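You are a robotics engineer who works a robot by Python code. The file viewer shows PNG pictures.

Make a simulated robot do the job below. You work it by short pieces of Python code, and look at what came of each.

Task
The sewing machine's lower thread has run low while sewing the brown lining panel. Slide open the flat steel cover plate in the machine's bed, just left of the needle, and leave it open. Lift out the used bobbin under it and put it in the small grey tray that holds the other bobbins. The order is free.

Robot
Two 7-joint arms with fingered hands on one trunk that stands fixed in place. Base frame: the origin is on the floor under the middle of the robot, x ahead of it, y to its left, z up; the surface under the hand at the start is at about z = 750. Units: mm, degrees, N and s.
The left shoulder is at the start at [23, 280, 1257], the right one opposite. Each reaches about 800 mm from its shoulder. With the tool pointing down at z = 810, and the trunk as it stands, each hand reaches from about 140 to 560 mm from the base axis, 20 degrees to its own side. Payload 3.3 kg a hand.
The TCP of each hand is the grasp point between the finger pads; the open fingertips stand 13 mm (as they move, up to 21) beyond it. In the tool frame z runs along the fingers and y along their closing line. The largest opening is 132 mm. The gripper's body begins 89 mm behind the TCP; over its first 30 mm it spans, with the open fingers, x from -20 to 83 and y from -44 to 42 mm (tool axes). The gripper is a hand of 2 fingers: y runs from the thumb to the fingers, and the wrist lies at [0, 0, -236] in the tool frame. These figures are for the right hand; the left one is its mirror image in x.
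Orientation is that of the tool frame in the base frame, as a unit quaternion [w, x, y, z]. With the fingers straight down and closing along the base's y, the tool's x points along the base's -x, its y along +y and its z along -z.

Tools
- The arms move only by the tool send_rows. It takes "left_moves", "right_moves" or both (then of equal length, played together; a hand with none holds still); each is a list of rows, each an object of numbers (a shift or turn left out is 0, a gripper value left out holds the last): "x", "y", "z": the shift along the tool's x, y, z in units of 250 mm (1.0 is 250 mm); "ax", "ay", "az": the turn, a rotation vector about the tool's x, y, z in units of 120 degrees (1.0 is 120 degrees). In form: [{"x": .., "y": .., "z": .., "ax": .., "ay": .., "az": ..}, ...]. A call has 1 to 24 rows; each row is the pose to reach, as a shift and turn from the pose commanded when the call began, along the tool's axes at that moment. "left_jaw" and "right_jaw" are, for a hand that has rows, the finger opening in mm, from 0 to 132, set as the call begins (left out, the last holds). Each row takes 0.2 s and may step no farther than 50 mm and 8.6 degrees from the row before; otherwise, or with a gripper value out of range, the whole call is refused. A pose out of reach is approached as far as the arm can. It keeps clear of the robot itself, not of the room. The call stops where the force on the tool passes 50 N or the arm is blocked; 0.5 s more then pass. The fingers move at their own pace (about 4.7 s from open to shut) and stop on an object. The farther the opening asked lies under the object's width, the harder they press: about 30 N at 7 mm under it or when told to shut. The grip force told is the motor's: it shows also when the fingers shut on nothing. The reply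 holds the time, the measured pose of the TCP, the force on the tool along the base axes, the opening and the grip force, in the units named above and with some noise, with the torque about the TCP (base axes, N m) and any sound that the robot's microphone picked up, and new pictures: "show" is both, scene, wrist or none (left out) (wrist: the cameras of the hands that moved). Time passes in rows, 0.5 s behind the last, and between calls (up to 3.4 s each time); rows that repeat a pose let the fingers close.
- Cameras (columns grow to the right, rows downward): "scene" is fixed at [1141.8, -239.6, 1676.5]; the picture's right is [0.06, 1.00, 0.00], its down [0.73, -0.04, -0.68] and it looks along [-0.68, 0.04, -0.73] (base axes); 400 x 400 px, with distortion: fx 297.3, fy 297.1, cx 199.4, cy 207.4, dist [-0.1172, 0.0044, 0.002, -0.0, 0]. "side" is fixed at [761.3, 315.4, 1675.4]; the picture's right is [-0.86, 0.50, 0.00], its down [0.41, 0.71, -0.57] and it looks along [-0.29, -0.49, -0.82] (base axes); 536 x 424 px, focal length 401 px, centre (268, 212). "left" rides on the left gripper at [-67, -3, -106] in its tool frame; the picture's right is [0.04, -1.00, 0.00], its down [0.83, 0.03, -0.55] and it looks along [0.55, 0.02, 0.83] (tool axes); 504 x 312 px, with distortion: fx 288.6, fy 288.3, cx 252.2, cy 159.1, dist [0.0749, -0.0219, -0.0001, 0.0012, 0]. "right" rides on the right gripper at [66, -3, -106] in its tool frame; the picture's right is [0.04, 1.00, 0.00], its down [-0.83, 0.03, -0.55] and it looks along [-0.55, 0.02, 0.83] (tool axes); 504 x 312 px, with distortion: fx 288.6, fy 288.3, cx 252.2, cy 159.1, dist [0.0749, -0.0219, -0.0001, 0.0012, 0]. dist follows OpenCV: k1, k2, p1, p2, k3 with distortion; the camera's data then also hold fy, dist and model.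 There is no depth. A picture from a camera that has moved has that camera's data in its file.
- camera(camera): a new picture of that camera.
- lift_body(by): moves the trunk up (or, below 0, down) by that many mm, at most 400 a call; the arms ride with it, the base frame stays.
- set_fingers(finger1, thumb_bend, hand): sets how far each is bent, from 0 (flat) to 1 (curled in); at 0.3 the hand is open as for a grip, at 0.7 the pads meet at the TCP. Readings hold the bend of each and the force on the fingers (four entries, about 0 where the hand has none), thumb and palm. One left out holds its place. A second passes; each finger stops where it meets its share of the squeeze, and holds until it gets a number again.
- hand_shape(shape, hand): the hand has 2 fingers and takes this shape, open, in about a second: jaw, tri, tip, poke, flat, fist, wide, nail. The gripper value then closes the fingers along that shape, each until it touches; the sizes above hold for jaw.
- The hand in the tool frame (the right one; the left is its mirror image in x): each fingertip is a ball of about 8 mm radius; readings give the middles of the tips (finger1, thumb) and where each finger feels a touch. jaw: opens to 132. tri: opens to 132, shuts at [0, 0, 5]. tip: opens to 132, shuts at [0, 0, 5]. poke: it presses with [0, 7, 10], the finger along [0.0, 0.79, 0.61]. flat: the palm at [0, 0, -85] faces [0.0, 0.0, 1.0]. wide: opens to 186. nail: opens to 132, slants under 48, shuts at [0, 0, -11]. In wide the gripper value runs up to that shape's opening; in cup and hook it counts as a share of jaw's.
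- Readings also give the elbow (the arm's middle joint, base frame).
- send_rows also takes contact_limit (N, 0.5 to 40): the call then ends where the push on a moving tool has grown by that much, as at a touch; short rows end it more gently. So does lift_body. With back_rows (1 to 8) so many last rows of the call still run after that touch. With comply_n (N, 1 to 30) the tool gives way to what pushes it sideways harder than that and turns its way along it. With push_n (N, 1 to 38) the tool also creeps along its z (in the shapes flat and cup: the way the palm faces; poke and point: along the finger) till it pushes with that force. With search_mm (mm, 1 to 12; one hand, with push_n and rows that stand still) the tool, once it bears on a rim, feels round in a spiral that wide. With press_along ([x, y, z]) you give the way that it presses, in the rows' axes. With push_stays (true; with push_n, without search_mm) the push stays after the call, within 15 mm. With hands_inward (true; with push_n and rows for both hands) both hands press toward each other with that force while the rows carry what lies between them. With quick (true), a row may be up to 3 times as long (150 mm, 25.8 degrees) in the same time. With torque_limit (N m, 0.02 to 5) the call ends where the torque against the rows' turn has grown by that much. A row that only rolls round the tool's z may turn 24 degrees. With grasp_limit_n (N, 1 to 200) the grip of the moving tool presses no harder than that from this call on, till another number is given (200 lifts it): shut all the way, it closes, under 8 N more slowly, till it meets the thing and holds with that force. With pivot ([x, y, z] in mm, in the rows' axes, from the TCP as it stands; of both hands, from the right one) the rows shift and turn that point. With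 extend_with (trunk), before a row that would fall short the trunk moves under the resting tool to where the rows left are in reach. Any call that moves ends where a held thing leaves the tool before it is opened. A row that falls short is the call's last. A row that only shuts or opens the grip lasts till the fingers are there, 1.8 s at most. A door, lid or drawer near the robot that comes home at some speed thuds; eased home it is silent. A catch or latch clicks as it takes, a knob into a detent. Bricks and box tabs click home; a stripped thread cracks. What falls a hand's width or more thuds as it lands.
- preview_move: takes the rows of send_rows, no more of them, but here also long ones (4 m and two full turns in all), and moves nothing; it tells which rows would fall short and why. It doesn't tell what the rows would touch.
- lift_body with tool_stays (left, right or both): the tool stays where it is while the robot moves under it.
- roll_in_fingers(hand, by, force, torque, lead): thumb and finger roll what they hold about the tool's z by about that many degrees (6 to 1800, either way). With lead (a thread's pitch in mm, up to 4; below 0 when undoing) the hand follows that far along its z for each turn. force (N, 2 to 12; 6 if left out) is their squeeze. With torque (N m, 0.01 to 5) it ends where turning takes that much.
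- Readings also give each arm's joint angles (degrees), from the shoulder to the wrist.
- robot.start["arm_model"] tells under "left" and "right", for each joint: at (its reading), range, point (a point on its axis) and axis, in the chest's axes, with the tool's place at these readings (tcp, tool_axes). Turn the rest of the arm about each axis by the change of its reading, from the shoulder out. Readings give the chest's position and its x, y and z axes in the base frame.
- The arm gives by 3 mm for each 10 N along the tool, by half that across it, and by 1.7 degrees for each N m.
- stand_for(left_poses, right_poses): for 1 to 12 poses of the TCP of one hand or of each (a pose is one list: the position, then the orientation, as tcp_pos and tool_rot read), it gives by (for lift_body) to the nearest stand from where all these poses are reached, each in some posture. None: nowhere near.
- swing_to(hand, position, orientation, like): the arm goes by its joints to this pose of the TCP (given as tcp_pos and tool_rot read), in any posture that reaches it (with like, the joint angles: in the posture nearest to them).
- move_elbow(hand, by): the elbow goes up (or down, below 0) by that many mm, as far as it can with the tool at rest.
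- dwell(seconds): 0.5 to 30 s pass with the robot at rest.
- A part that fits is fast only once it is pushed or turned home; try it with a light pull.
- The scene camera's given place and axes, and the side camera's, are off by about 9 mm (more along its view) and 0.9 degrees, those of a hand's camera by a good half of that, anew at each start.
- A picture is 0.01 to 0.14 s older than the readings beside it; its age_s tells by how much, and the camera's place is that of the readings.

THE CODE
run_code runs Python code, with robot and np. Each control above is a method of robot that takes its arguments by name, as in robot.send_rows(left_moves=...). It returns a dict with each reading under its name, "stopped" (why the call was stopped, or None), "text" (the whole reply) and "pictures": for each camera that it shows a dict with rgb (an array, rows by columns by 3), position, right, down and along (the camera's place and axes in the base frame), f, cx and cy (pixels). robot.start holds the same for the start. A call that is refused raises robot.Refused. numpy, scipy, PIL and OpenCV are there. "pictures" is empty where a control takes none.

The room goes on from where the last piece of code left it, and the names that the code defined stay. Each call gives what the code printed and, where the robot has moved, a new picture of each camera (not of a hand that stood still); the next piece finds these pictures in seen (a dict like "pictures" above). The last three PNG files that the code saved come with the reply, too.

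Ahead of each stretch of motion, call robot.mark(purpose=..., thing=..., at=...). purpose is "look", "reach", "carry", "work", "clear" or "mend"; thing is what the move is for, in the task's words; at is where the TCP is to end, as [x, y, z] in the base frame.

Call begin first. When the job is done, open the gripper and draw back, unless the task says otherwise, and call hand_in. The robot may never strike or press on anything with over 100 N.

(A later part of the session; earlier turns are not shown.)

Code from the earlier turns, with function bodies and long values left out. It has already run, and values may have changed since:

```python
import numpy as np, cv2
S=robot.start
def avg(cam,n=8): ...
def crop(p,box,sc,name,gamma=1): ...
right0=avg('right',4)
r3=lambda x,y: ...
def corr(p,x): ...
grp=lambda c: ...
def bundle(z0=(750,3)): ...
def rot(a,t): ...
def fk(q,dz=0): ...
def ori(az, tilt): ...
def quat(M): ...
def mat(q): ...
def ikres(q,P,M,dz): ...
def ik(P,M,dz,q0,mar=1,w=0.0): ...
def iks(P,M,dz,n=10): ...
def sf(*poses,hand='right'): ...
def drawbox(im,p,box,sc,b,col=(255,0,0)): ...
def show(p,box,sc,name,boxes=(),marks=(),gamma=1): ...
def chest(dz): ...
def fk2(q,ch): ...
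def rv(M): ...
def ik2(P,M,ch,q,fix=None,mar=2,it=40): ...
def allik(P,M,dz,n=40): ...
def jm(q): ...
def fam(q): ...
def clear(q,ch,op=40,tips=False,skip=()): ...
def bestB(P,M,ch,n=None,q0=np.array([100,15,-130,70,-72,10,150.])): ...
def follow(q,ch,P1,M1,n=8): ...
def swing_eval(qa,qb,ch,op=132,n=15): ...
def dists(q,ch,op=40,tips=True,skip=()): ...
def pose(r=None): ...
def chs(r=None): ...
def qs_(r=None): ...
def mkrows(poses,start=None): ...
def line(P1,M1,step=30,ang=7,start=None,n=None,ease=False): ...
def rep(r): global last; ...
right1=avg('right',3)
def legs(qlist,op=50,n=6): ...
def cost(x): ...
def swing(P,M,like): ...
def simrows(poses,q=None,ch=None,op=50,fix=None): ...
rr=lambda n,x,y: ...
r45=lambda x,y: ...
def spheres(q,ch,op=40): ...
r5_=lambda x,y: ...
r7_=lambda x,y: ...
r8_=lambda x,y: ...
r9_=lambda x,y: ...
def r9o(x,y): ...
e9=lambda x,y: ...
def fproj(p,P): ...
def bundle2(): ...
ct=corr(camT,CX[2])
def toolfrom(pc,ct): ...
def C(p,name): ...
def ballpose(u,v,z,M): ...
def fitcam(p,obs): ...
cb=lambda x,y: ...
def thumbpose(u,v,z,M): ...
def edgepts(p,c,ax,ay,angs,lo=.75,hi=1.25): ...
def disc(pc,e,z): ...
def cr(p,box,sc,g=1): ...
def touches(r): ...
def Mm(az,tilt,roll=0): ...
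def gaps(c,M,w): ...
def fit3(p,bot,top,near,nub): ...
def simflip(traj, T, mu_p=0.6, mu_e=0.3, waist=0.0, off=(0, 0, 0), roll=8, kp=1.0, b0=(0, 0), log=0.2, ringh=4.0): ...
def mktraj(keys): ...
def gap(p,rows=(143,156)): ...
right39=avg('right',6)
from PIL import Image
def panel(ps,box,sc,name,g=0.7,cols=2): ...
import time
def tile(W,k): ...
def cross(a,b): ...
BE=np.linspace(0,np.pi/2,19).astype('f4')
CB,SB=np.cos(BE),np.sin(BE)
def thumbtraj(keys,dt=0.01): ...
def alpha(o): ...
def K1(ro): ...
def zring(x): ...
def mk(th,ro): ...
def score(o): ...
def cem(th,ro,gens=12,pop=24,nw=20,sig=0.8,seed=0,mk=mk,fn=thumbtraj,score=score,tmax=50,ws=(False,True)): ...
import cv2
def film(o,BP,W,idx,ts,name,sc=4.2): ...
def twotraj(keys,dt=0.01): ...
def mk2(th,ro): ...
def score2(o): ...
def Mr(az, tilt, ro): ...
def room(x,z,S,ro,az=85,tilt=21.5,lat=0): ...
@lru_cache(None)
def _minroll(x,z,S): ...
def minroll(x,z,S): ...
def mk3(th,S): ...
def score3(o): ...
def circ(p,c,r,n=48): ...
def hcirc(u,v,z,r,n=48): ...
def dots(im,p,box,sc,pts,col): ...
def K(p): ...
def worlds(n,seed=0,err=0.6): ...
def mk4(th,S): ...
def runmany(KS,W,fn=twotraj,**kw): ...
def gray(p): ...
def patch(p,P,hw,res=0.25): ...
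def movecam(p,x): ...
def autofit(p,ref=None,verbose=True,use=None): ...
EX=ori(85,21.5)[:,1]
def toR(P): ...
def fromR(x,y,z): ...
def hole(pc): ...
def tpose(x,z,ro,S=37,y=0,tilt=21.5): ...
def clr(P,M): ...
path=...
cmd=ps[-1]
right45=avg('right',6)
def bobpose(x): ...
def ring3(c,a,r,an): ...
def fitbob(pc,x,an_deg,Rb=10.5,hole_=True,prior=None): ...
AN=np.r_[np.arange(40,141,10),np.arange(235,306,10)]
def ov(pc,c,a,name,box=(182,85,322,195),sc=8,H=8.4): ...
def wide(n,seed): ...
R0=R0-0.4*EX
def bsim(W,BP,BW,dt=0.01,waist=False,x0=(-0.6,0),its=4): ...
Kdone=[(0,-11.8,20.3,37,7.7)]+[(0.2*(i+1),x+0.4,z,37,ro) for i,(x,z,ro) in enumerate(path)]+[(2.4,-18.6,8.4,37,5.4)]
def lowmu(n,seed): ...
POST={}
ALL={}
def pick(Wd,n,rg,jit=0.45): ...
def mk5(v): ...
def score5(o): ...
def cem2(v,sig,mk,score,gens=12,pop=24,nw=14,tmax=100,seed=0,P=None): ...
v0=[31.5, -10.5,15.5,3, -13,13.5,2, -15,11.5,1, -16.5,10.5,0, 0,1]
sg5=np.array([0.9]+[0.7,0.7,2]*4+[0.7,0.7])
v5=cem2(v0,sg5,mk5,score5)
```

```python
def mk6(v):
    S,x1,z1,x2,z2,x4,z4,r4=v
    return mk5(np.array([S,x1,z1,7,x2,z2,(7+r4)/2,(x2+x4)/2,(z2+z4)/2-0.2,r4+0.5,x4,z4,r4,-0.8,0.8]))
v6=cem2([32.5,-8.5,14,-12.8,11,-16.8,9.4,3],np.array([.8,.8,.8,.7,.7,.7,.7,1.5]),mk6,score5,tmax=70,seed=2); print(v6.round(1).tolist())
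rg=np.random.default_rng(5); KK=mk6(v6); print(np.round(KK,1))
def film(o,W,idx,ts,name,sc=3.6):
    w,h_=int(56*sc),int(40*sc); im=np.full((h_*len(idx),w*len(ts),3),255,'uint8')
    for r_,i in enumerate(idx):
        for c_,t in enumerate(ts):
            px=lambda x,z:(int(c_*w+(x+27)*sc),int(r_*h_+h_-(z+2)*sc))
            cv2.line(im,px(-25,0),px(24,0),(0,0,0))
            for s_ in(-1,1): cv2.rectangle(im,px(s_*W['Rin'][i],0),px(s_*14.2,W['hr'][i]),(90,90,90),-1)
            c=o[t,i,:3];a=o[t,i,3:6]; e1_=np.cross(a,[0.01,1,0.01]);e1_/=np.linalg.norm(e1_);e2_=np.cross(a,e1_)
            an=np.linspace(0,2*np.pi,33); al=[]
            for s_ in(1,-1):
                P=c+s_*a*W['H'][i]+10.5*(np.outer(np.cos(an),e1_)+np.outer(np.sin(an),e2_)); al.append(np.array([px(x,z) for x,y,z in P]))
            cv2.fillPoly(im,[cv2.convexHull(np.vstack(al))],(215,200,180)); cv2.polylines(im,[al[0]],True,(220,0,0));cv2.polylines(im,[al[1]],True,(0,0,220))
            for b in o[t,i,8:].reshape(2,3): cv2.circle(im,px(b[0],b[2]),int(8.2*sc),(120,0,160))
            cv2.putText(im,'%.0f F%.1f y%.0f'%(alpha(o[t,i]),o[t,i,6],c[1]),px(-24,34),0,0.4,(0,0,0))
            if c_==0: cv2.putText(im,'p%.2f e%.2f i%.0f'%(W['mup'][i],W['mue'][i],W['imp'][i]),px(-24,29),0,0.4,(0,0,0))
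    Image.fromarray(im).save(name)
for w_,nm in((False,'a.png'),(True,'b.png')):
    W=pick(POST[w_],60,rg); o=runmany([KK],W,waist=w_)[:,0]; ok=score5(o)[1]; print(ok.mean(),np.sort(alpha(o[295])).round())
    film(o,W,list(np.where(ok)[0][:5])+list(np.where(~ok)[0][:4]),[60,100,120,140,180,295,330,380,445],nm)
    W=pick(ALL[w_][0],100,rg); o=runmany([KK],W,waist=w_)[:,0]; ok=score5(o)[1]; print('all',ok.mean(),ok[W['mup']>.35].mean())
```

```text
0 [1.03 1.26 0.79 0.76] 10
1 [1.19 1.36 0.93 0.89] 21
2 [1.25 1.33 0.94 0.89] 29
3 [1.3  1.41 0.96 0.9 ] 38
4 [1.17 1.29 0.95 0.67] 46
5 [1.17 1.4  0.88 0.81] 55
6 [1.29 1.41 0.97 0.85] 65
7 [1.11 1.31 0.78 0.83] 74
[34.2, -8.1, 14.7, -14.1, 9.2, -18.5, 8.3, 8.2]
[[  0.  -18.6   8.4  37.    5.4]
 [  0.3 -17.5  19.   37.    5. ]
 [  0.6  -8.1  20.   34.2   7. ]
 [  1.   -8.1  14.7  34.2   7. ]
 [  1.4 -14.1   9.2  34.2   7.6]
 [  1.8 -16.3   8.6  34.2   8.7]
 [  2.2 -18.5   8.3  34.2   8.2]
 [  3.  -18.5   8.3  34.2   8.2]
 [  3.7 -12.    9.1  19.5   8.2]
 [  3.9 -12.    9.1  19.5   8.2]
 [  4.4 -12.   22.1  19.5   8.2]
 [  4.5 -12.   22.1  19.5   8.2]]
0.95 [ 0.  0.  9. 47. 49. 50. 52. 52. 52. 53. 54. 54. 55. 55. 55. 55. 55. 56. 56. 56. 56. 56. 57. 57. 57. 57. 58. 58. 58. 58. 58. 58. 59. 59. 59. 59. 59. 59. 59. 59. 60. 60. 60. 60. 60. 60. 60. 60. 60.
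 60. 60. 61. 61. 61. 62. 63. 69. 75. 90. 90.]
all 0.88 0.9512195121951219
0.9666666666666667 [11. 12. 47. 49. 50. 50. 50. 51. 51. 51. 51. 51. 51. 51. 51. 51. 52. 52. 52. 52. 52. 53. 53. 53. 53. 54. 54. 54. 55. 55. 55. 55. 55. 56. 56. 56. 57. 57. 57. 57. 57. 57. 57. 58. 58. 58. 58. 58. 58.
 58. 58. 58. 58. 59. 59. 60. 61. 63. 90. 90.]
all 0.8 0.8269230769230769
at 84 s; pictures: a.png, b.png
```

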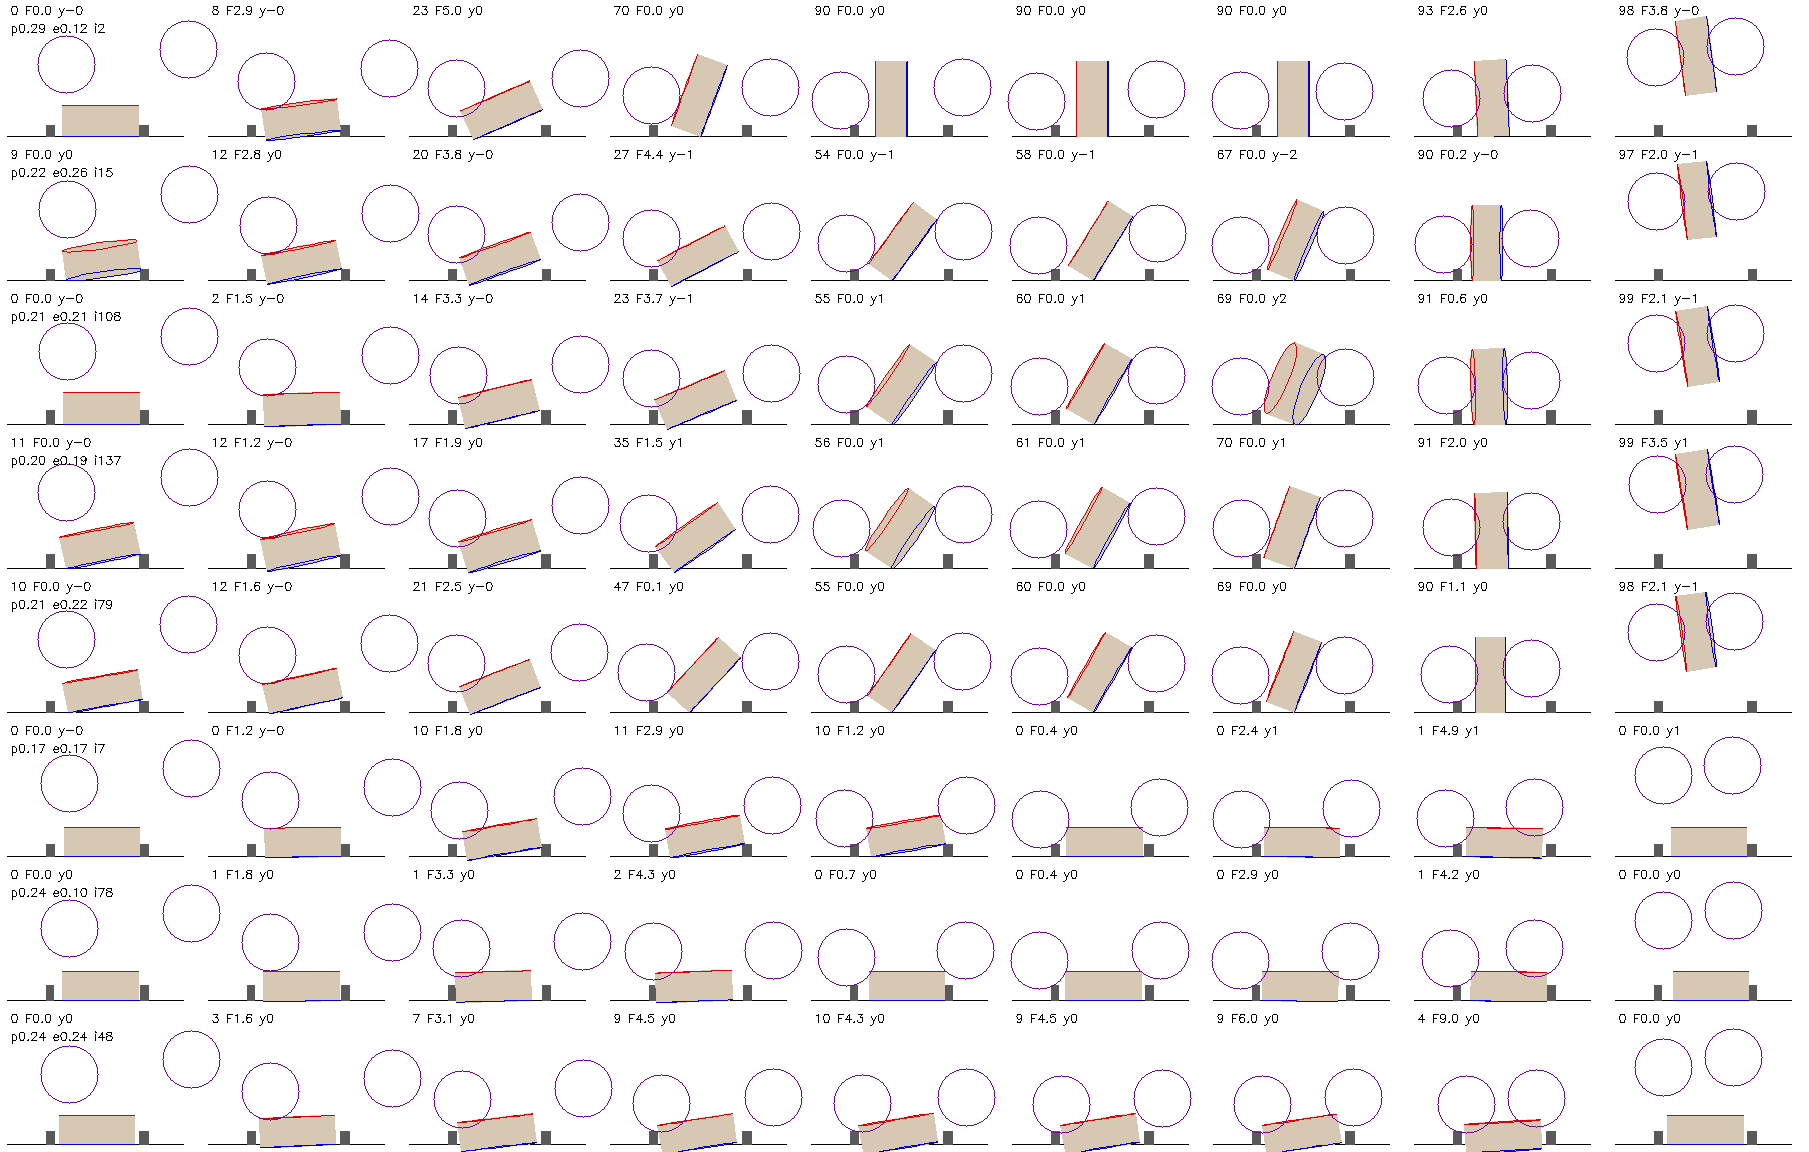

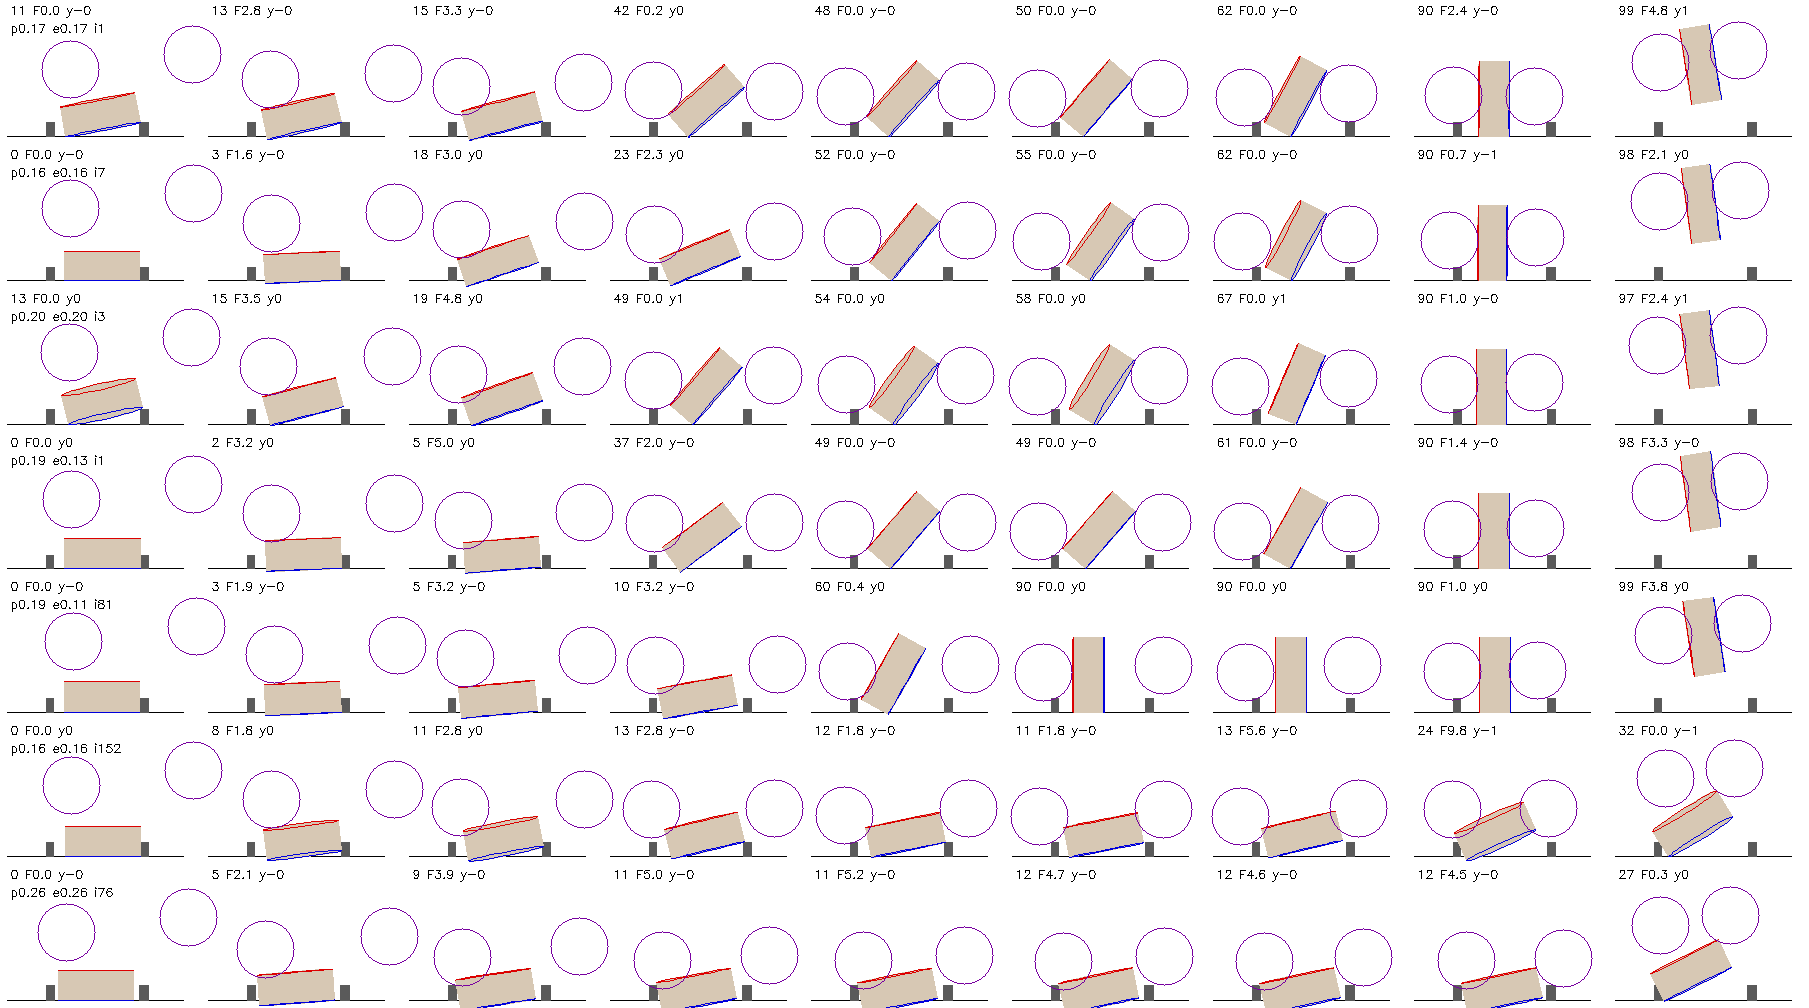

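```python
ps=[tpose(*a_,y=-0.4) for a_ in[(-17.6,13,5.4),(-16,18.5,6),(-12,20.5,6.6),(-8.6,20.5,7)]]
for a_ in[(-16,18.5,37,6),(-12,20.5,37,6.6),(-8.6,20.5,37,7),(-8.3,14.7,33.8,7),(-11,12,33.8,7.3),(-14,9.3,33.8,7.6)]: print(a_,room(*a_).min(1).round(1))
ps=[tpose(*a_,y=-0.4) for a_ in[(-17.6,13,5.4),(-16,18.5,6),(-13,20.5,6.8),(-10,20.5,7.5)]]
robot.mark(purpose='mend',thing='used bobbin',at=[float(x) for x in ps[-1][0].round()])
r=robot.send_rows(right_moves=mkrows(ps,start=cmd)); rep(r); cmd=ps[-1]
right46=avg('right',6); c46,P46,M46=autofit(right46,use=[0,1,3,4,5,6])
print('thumb',toR(P46+M46@[0,-18.7,5]).round(1),'finger',toR(P46+M46@[0,18.3,5]).round(1))
cb46,ab46=fitbob(c46,[0,-0.5,9.7,-0.1,0],np.r_[np.arange(20,141,10),np.arange(270,341,10)],prior=0)
ov(c46,cb46,ab46,'a.png',box=(172,70,332,190),sc=7)
```

```text
(-16, 18.5, 37, 6) [3.3 4.6]
(-12, 20.5, 37, 6.6) [6.5 4.8]
(-8.6, 20.5, 37, 7) [8.5 4.2]
(-8.3, 14.7, 33.8, 7) [ 6.9 -0.4]
(-11, 12, 33.8, 7.3) [ 4.4 -0.2]
(-14, 9.3, 33.8, 7.6) [0.9 0.9]
t 85.3 stopped None tcp [ 443.8 -334.9  766.8] M [-11.4   4.5 766.8] az 82.0 tilt 22.9 yz 7.5
  F [0.1, -0.4, 1.0] T [0.0, 0.02, 0.01] w 20.5 gf 0.0 ff [0.0, 0.0, 0.0, 0.0, 0.1, 0.0] tips [[-0.2, 18.4, 5.4], [0.3, -19.2, 4.0]]
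  q [ 106.7   19.6 -128.5   91.   -75.    -0.8  165.2] chest [16.9, -0.3, 1107.3] [0.9981, 0.0, -0.0621] clear (3, 'wrist', 'h3') fkerr [-4.3  0.8  2.9]
fit [(1, 1.0), (3, 1.0), (4, 0.99), (5, 0.96), (6, 0.99)] res 0.08 TCP [-10.4   3.6 766.4] z [ 0.088 -0.376 -0.922] y [ 0.988 -0.085  0.128]
thumb [-10.1  -0.3  20.9] finger [26.6 -0.3 25.6]
top centre [ 0.22  0.02 10.75] axis [-0.207  0.008  0.978] tilt 11.9 hole r 2.86 rms 0.26
at 85 s; pictures: scene, right, side, a.png
```

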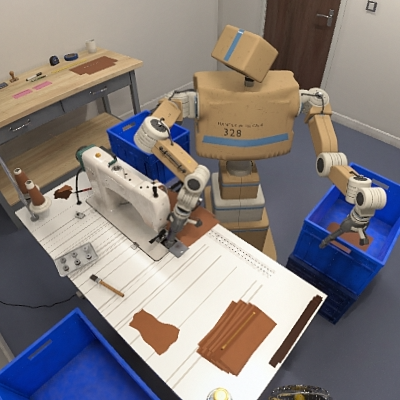

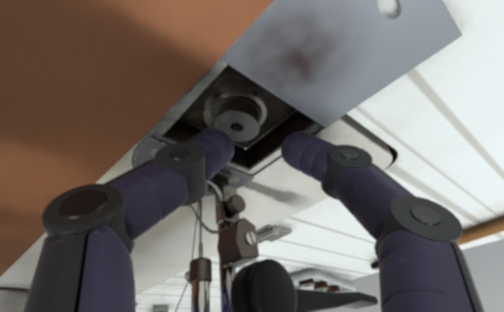

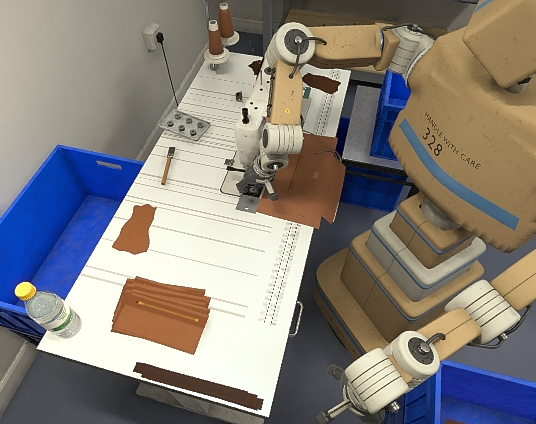

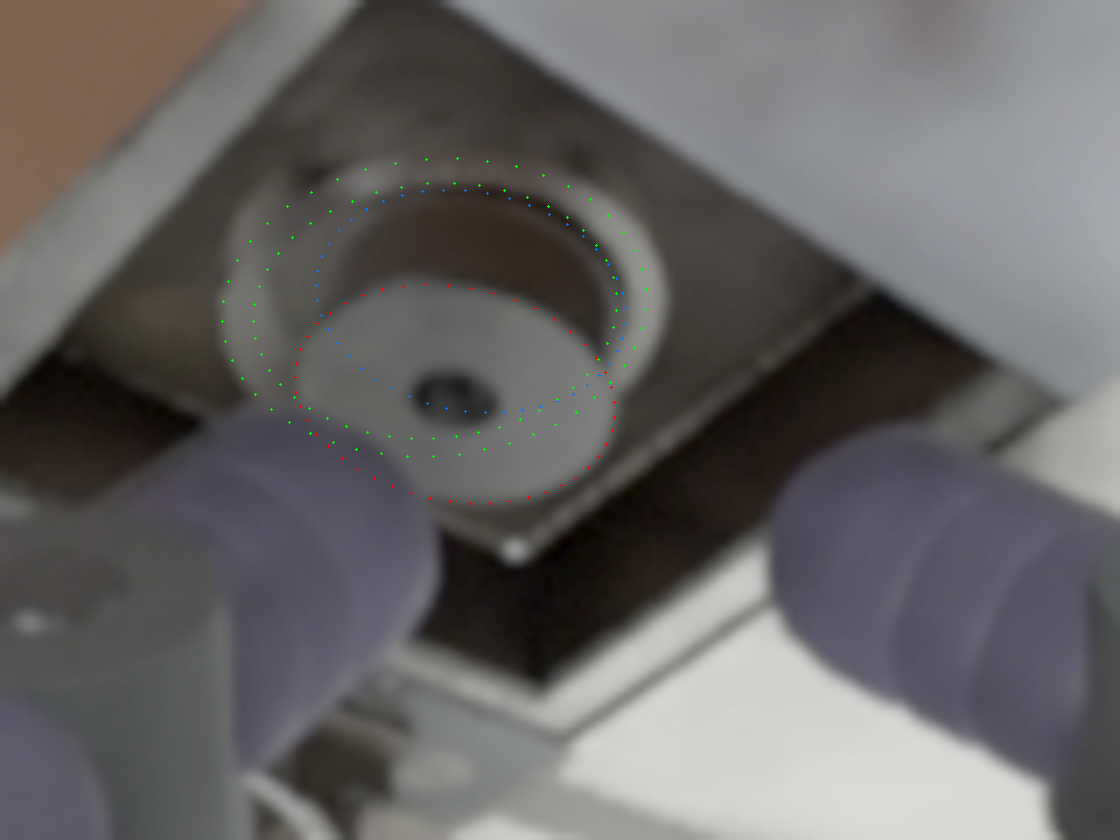

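```python
def restate(Wd,BP0,al=11.9,xb=2.0,y=0):
    W={k:v.copy() for k,v in Wd.items()}; n=len(W['m']); r_=np.random.default_rng(1); W['hr']=r_.uniform(3.8,4.4,n); W['Rin']=r_.uniform(11.6,12.0,n)
    a=np.array([-np.sin(np.radians(al)),0,np.cos(np.radians(al))]); c=np.array([xb,y,-10.5*a[0]])+W['H'][:,None]*a
    W['st']=np.c_[c,np.tile(a,(n,1)),np.zeros((n,2)),(BP0[None]+W['off'][:,None]).reshape(n,6)]; return W
def mk7(v):
    S,x1,z1,x2,z2,x4,z4,r4=v; S=min(S,33.8); r4=min(r4,9)
    KK=[(0,-10.1,20.9,37,7.5),(0.2,x1-0.5,18,S,8.5),(0.4,x1,z1,S,8.5),(0.9,x2,z2,S,8.5),(1.5,x4,z4,S,r4)]
    t,x,z,_,r=KK[-1]; S2=19.5; x2=x+(S-S2)/2-0.8; z2=z+0.8
    KK+=[(t+0.8,x,z,S,r),(t+1.5,x2,z2,S2,r),(t+1.7,x2,z2,S2,r),(t+2.2,x2,z2+13,S2,r),(t+2.3,x2,z2+13,S2,r)]
    return KK
v7=[33.3,-8.8,14.7,-14,9.4,-17.5,8.6,7]
BP0=twotraj(mk7(v7))[0][0]
P2={w_:restate({k:np.concatenate([POST[w_][k],ALL[w_][0][k][:len(POST[w_]['m'])//2]]) for k in POST[w_]},BP0) for w_ in(False,True)}
v7=cem2(v7,np.array([.8,.8,.8,.7,.7,.7,.7,1.5]),mk7,score5,tmax=60,seed=3,P=P2); print(v7.round(1).tolist())
for w_,nm in((False,'a.png'),(True,'b.png')):
    W=pick(P2[w_],100,rg); o=runmany([mk7(v7)],W,waist=w_)[:,0]; ok=score5(o)[1]; print(ok.mean(),np.sort(alpha(o[225])).round()[::3])
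    if not w_: film(o,W,list(np.where(ok)[0][:5])+list(np.where(~ok)[0][:4]),[40,60,75,90,120,225,260,300,375],nm)
```

```text
0 [0.87 0.99 0.66 0.52] 9
1 [1.1  1.25 0.78 0.85] 17
2 [1.11 1.2  0.8  0.81] 24
3 [1.21 1.33 0.84 0.93] 31
4 [1.09 1.3  0.79 0.75] 39
5 [1.02 1.21 0.67 0.83] 46
6 [1.2  1.35 0.9  0.79] 54
7 [1.07 1.28 0.84 0.6 ] 62
[34.9, -8.3, 16.8, -15.1, 10.1, -18.6, 8.0, 8.7]
0.7 [ 0.  1.  1. 14. 18. 21. 25. 26. 30. 31. 35. 48. 49. 50. 51. 54. 54. 55. 55. 56. 57. 57. 57. 58. 58. 58. 59. 59. 60. 60. 61. 62. 63. 90.]
0.68 [ 0.  0.  0.  1. 20. 21. 21. 21. 22. 27. 30. 45. 52. 53. 53. 54. 54. 55. 55. 56. 56. 57. 57. 57. 58. 58. 59. 59. 60. 64. 72. 76. 90. 90.]
at 85 s; pictures: a.png
```

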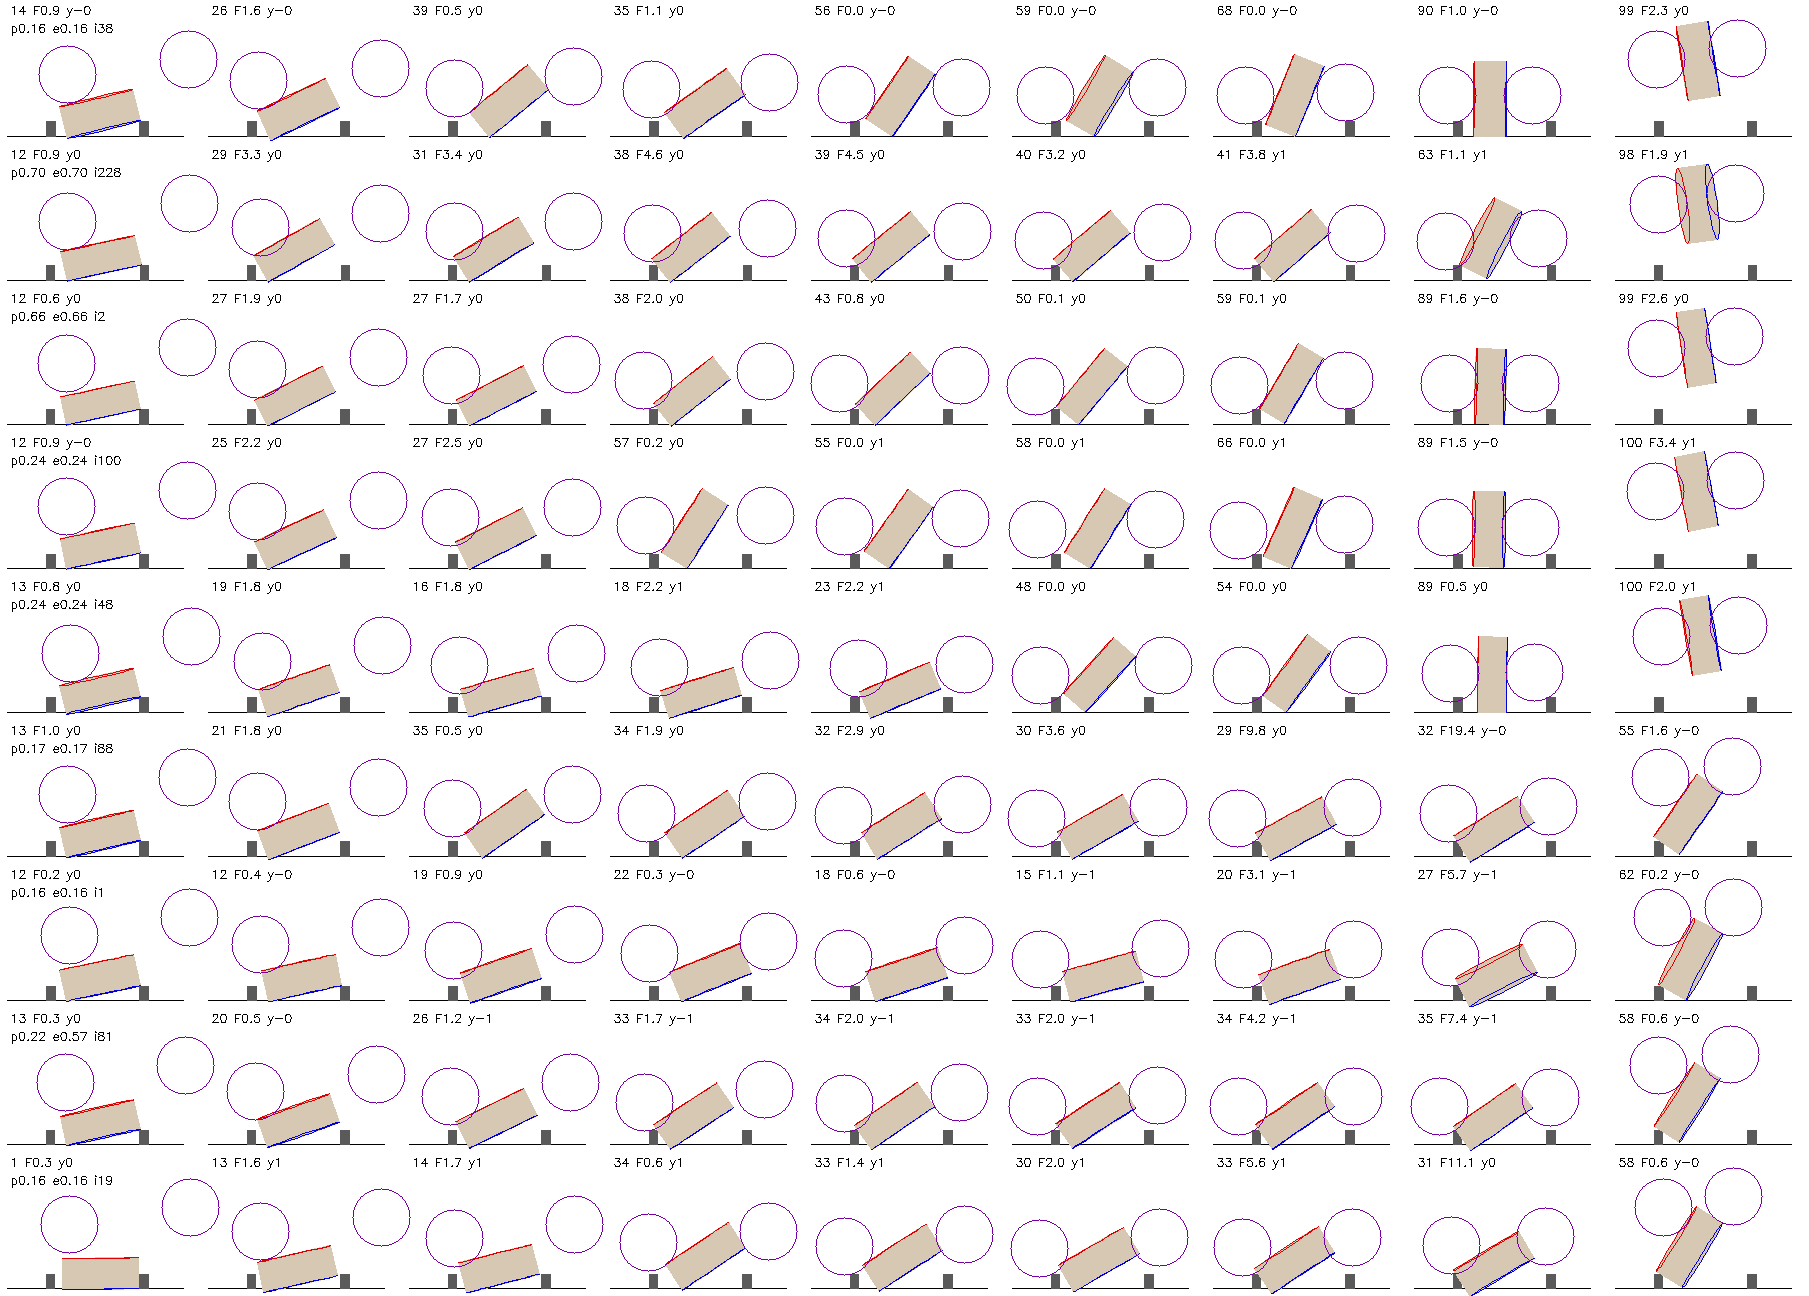

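```python
import itertools
def mk8(S,x1,z1,x2,z2,x4,z4,r4):
    return [(0,-10.1,20.9,37,7.5),(0.2,x1-0.5,18,S,8.5),(0.4,x1,z1,S,8.5),(0.9,x2,z2,S,8.5),(1.5,x4,z4,S,r4),(2.1,x4,z4,S,r4)]
cand=[(S,x1,15,x2,z2,-18,8.3,r4) for S in(33.8,) for x1 in(-7.5,-8.5,-9.5) for (x2,z2) in((-13,9),(-14,9.2),(-15,10)) for r4 in(5,9)]+[(32.3,-8.2,15,-14,9.2,-18,8.3,8),(35.3,-8.2,15,-14,9.2,-18,8.3,8),(37,-8.2,15,-14,9.2,-18,8.3,8)]
res=[]; t0=time.time()
for w_,n in((False,120),(True,60)):
    W=pick(P2[w_],n,rg); o=runmany([mk8(*c) for c in cand],W,waist=w_); al=alpha(o[-1]); res+= [(al>42).mean(1),(al>25).mean(1)]
for c,x in zip(cand,np.array(res).T): print(c,x.round(2))
print(time.time()-t0)
```

```text
(33.8, -7.5, 15, -13, 9, -18, 8.3, 5) [0.82 0.83 0.77 0.8 ]
(33.8, -7.5, 15, -13, 9, -18, 8.3, 9) [0.85 0.9  0.77 0.82]
(33.8, -7.5, 15, -14, 9.2, -18, 8.3, 5) [0.89 0.9  0.83 0.88]
(33.8, -7.5, 15, -14, 9.2, -18, 8.3, 9) [0.9  0.93 0.85 0.9 ]
(33.8, -7.5, 15, -15, 10, -18, 8.3, 5) [0.84 0.87 0.73 0.82]
(33.8, -7.5, 15, -15, 10, -18, 8.3, 9) [0.85 0.93 0.75 0.83]
(33.8, -8.5, 15, -13, 9, -18, 8.3, 5) [0.88 0.89 0.83 0.87]
(33.8, -8.5, 15, -13, 9, -18, 8.3, 9) [0.88 0.92 0.85 0.87]
(33.8, -8.5, 15, -14, 9.2, -18, 8.3, 5) [0.88 0.91 0.78 0.88]
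(33.8, -8.5, 15, -14, 9.2, -18, 8.3, 9) [0.9  0.93 0.83 0.88]
(33.8, -8.5, 15, -15, 10, -18, 8.3, 5) [0.78 0.82 0.72 0.8 ]
(33.8, -8.5, 15, -15, 10, -18, 8.3, 9) [0.79 0.92 0.75 0.83]
(33.8, -9.5, 15, -13, 9, -18, 8.3, 5) [0.84 0.85 0.75 0.78]
(33.8, -9.5, 15, -13, 9, -18, 8.3, 9) [0.82 0.89 0.73 0.78]
(33.8, -9.5, 15, -14, 9.2, -18, 8.3, 5) [0.82 0.82 0.77 0.83]
(33.8, -9.5, 15, -14, 9.2, -18, 8.3, 9) [0.82 0.88 0.8  0.83]
(33.8, -9.5, 15, -15, 10, -18, 8.3, 5) [0.72 0.74 0.57 0.65]
(33.8, -9.5, 15, -15, 10, -18, 8.3, 9) [0.74 0.82 0.58 0.67]
(32.3, -8.2, 15, -14, 9.2, -18, 8.3, 8) [0.72 0.91 0.58 0.85]
(35.3, -8.2, 15, -14, 9.2, -18, 8.3, 8) [0.88 0.89 0.68 0.82]
(37, -8.2, 15, -14, 9.2, -18, 8.3, 8) [0.43 0.6  0.28 0.55]
31.807392358779907
at 85 s; pictures: none, as the robot has not moved
```

```python
st=(P46,M46)
path2=[(-8.3,18,8),(-8,15,8.5),(-10.3,12.7,8.5),(-12.6,10.4,8.5),(-14.5,9.05,8.4),(-15.9,8.75,8),(-17.3,8.45,7.7),(-17.8,8.4,7.5)]
ps=[tpose(*a_,S=33.8,y=-0.1) for a_ in path2]
robot.mark(purpose='work',thing='used bobbin',at=[float(x) for x in ps[-1][0].round()])
r=robot.send_rows(right_moves=mkrows(ps,start=st),right_jaw=17.3); rep(r); touches(r); cmd=ps[-1]
right47=avg('right',6); c47,P47,M47=autofit(right47,use=[0,1,3,5])
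tp=np.array(r['right_fingertips']); print('thumb',toR(P47+M47@tp[1]).round(1),'finger',toR(P47+M47@tp[0]).round(1))
crop(right47,(162,70,342,220),6,'a.png',0.7)
```

```text
t 87.3 stopped None tcp [ 436.1 -334.9  754.6] M [-16.8   9.9 754.6] az 82.0 tilt 22.9 yz 7.7
  F [2.2, -2.7, 3.1] T [0.03, 0.08, 0.06] w 17.8 gf 0.2 ff [0.1, 0.0, 0.0, 0.1, 5.9, 0.0] tips [[0.6, 16.7, 5.5], [0.1, -17.5, 5.8]]
  q [ 105.2   20.1 -128.4   92.6  -74.5   -3.   166.9] chest [16.9, -0.6, 1107.3] [0.9981, 0.0, -0.0621] clear (4, 'body', 'h2') fkerr [-3.3  1.3  3.6]
  touch [None, [4.3, -25.1, 1.3]] balls [array([ -6.8,  -4.3, 751.6]), array([-29.1,  21.3, 746.9])]
  touch M [None, array([-29.9,  30.9, 748.5])]
fit [(0, 0.92), (3, 0.99), (5, 0.94)] res 0.06 TCP [-15.3   8.6 754.8] z [ 0.094 -0.373 -0.923] y [ 0.987 -0.085  0.135]
thumb [-15.7  -1.    8.5] finger [18.1 -0.4 13.2]
at 87 s; pictures: scene, right, side, a.png
```

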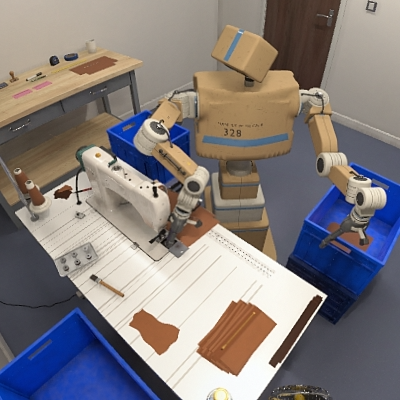

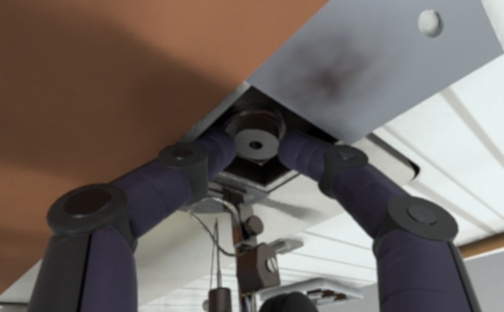

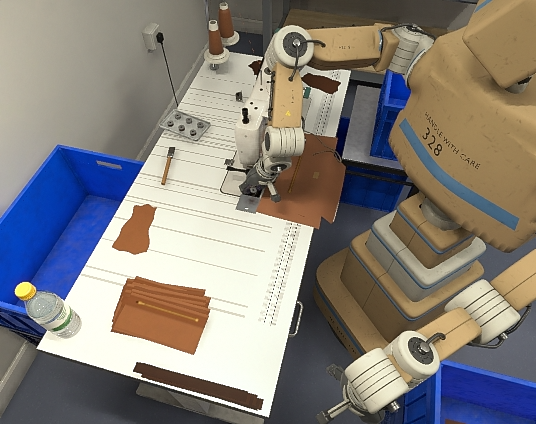

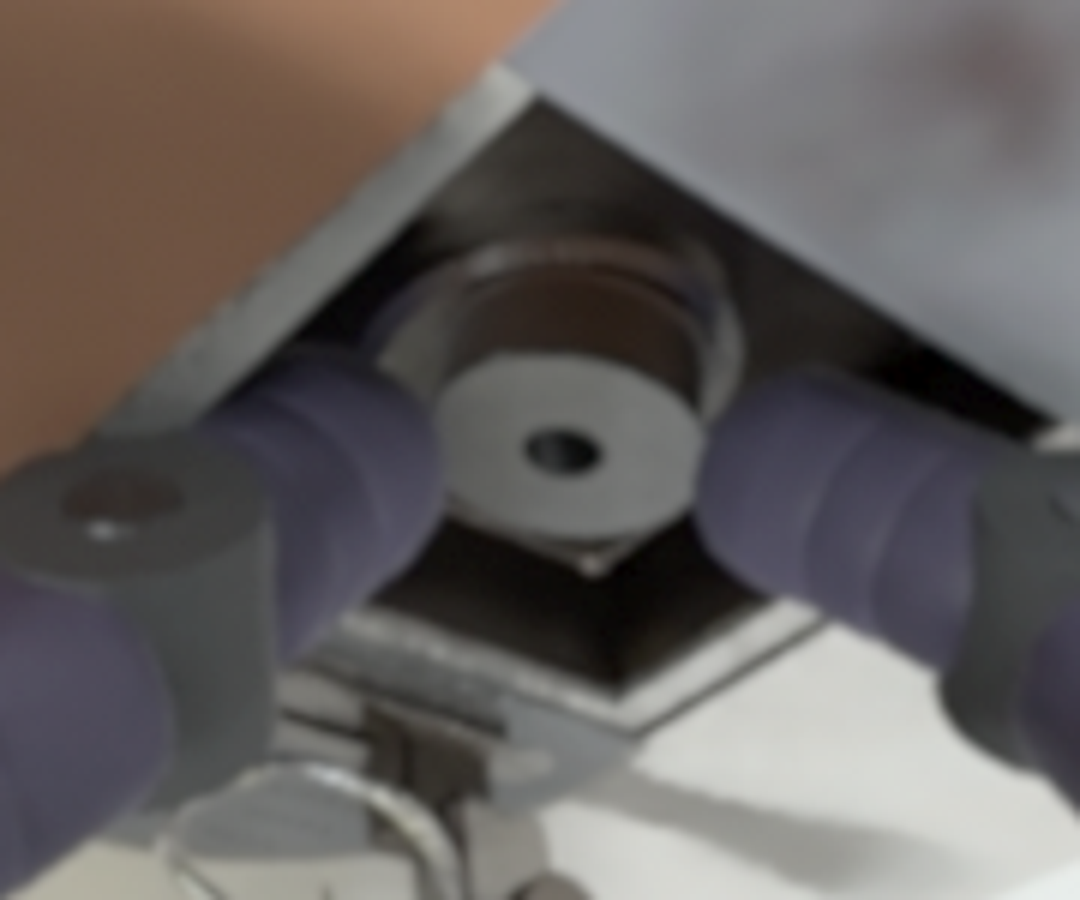

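```python
cb47,ab47=fitbob(c47,[0,0,11,-0.25,0],np.r_[AN,310,320],prior=0)
c45=autofit(right45,use=[0,1,3,5])[0]; cb45,ab45=fitbob(c45,[0,0,11,-0.25,0],np.r_[AN,310,320,330,340],prior=0)
ims=[]
for pp in(right0,right1):
    row=[]
    for box,y in(((40,80,140,180),-75),((360,95,460,195),74)):
        im=np.array(cr(pp,box,8,0.7)).astype('uint8').copy(); dots(im,ct,box,8,circ(ct,np.array([0,y,5.]),8.2),(255,255,0)); row.append(im)
    ims.append(np.hstack(row))
Image.fromarray(np.vstack(ims)).save('a.png')
print(S['right_fingertips'],S['left_fingertips'],S['right_grip_width'])
panel([right45,right47,right46,right39],(182,90,322,190),6,'b.png',0.5)
```

```text
top centre [ 0.57  0.08 10.73] axis [-0.216  0.014  0.976] tilt 12.5 hole r 2.79 rms 0.27
fit [(0, 0.89), (3, 0.99), (5, 0.97)] res 0.09 TCP [-15.6   8.3 754.2] z [ 0.062 -0.373 -0.926] y [ 0.992 -0.082  0.099]
top centre [ 0.2   0.13 10.74] axis [-0.203  0.018  0.979] tilt 11.7 hole r 2.77 rms 0.2
[[-0.5, 74.0, 5.2], [-0.4, -73.9, 5.1]] [[-0.2, 73.8, 5.0], [-0.5, -75.5, 5.2]] 132.0
at 87 s; pictures: a.png, b.png
```

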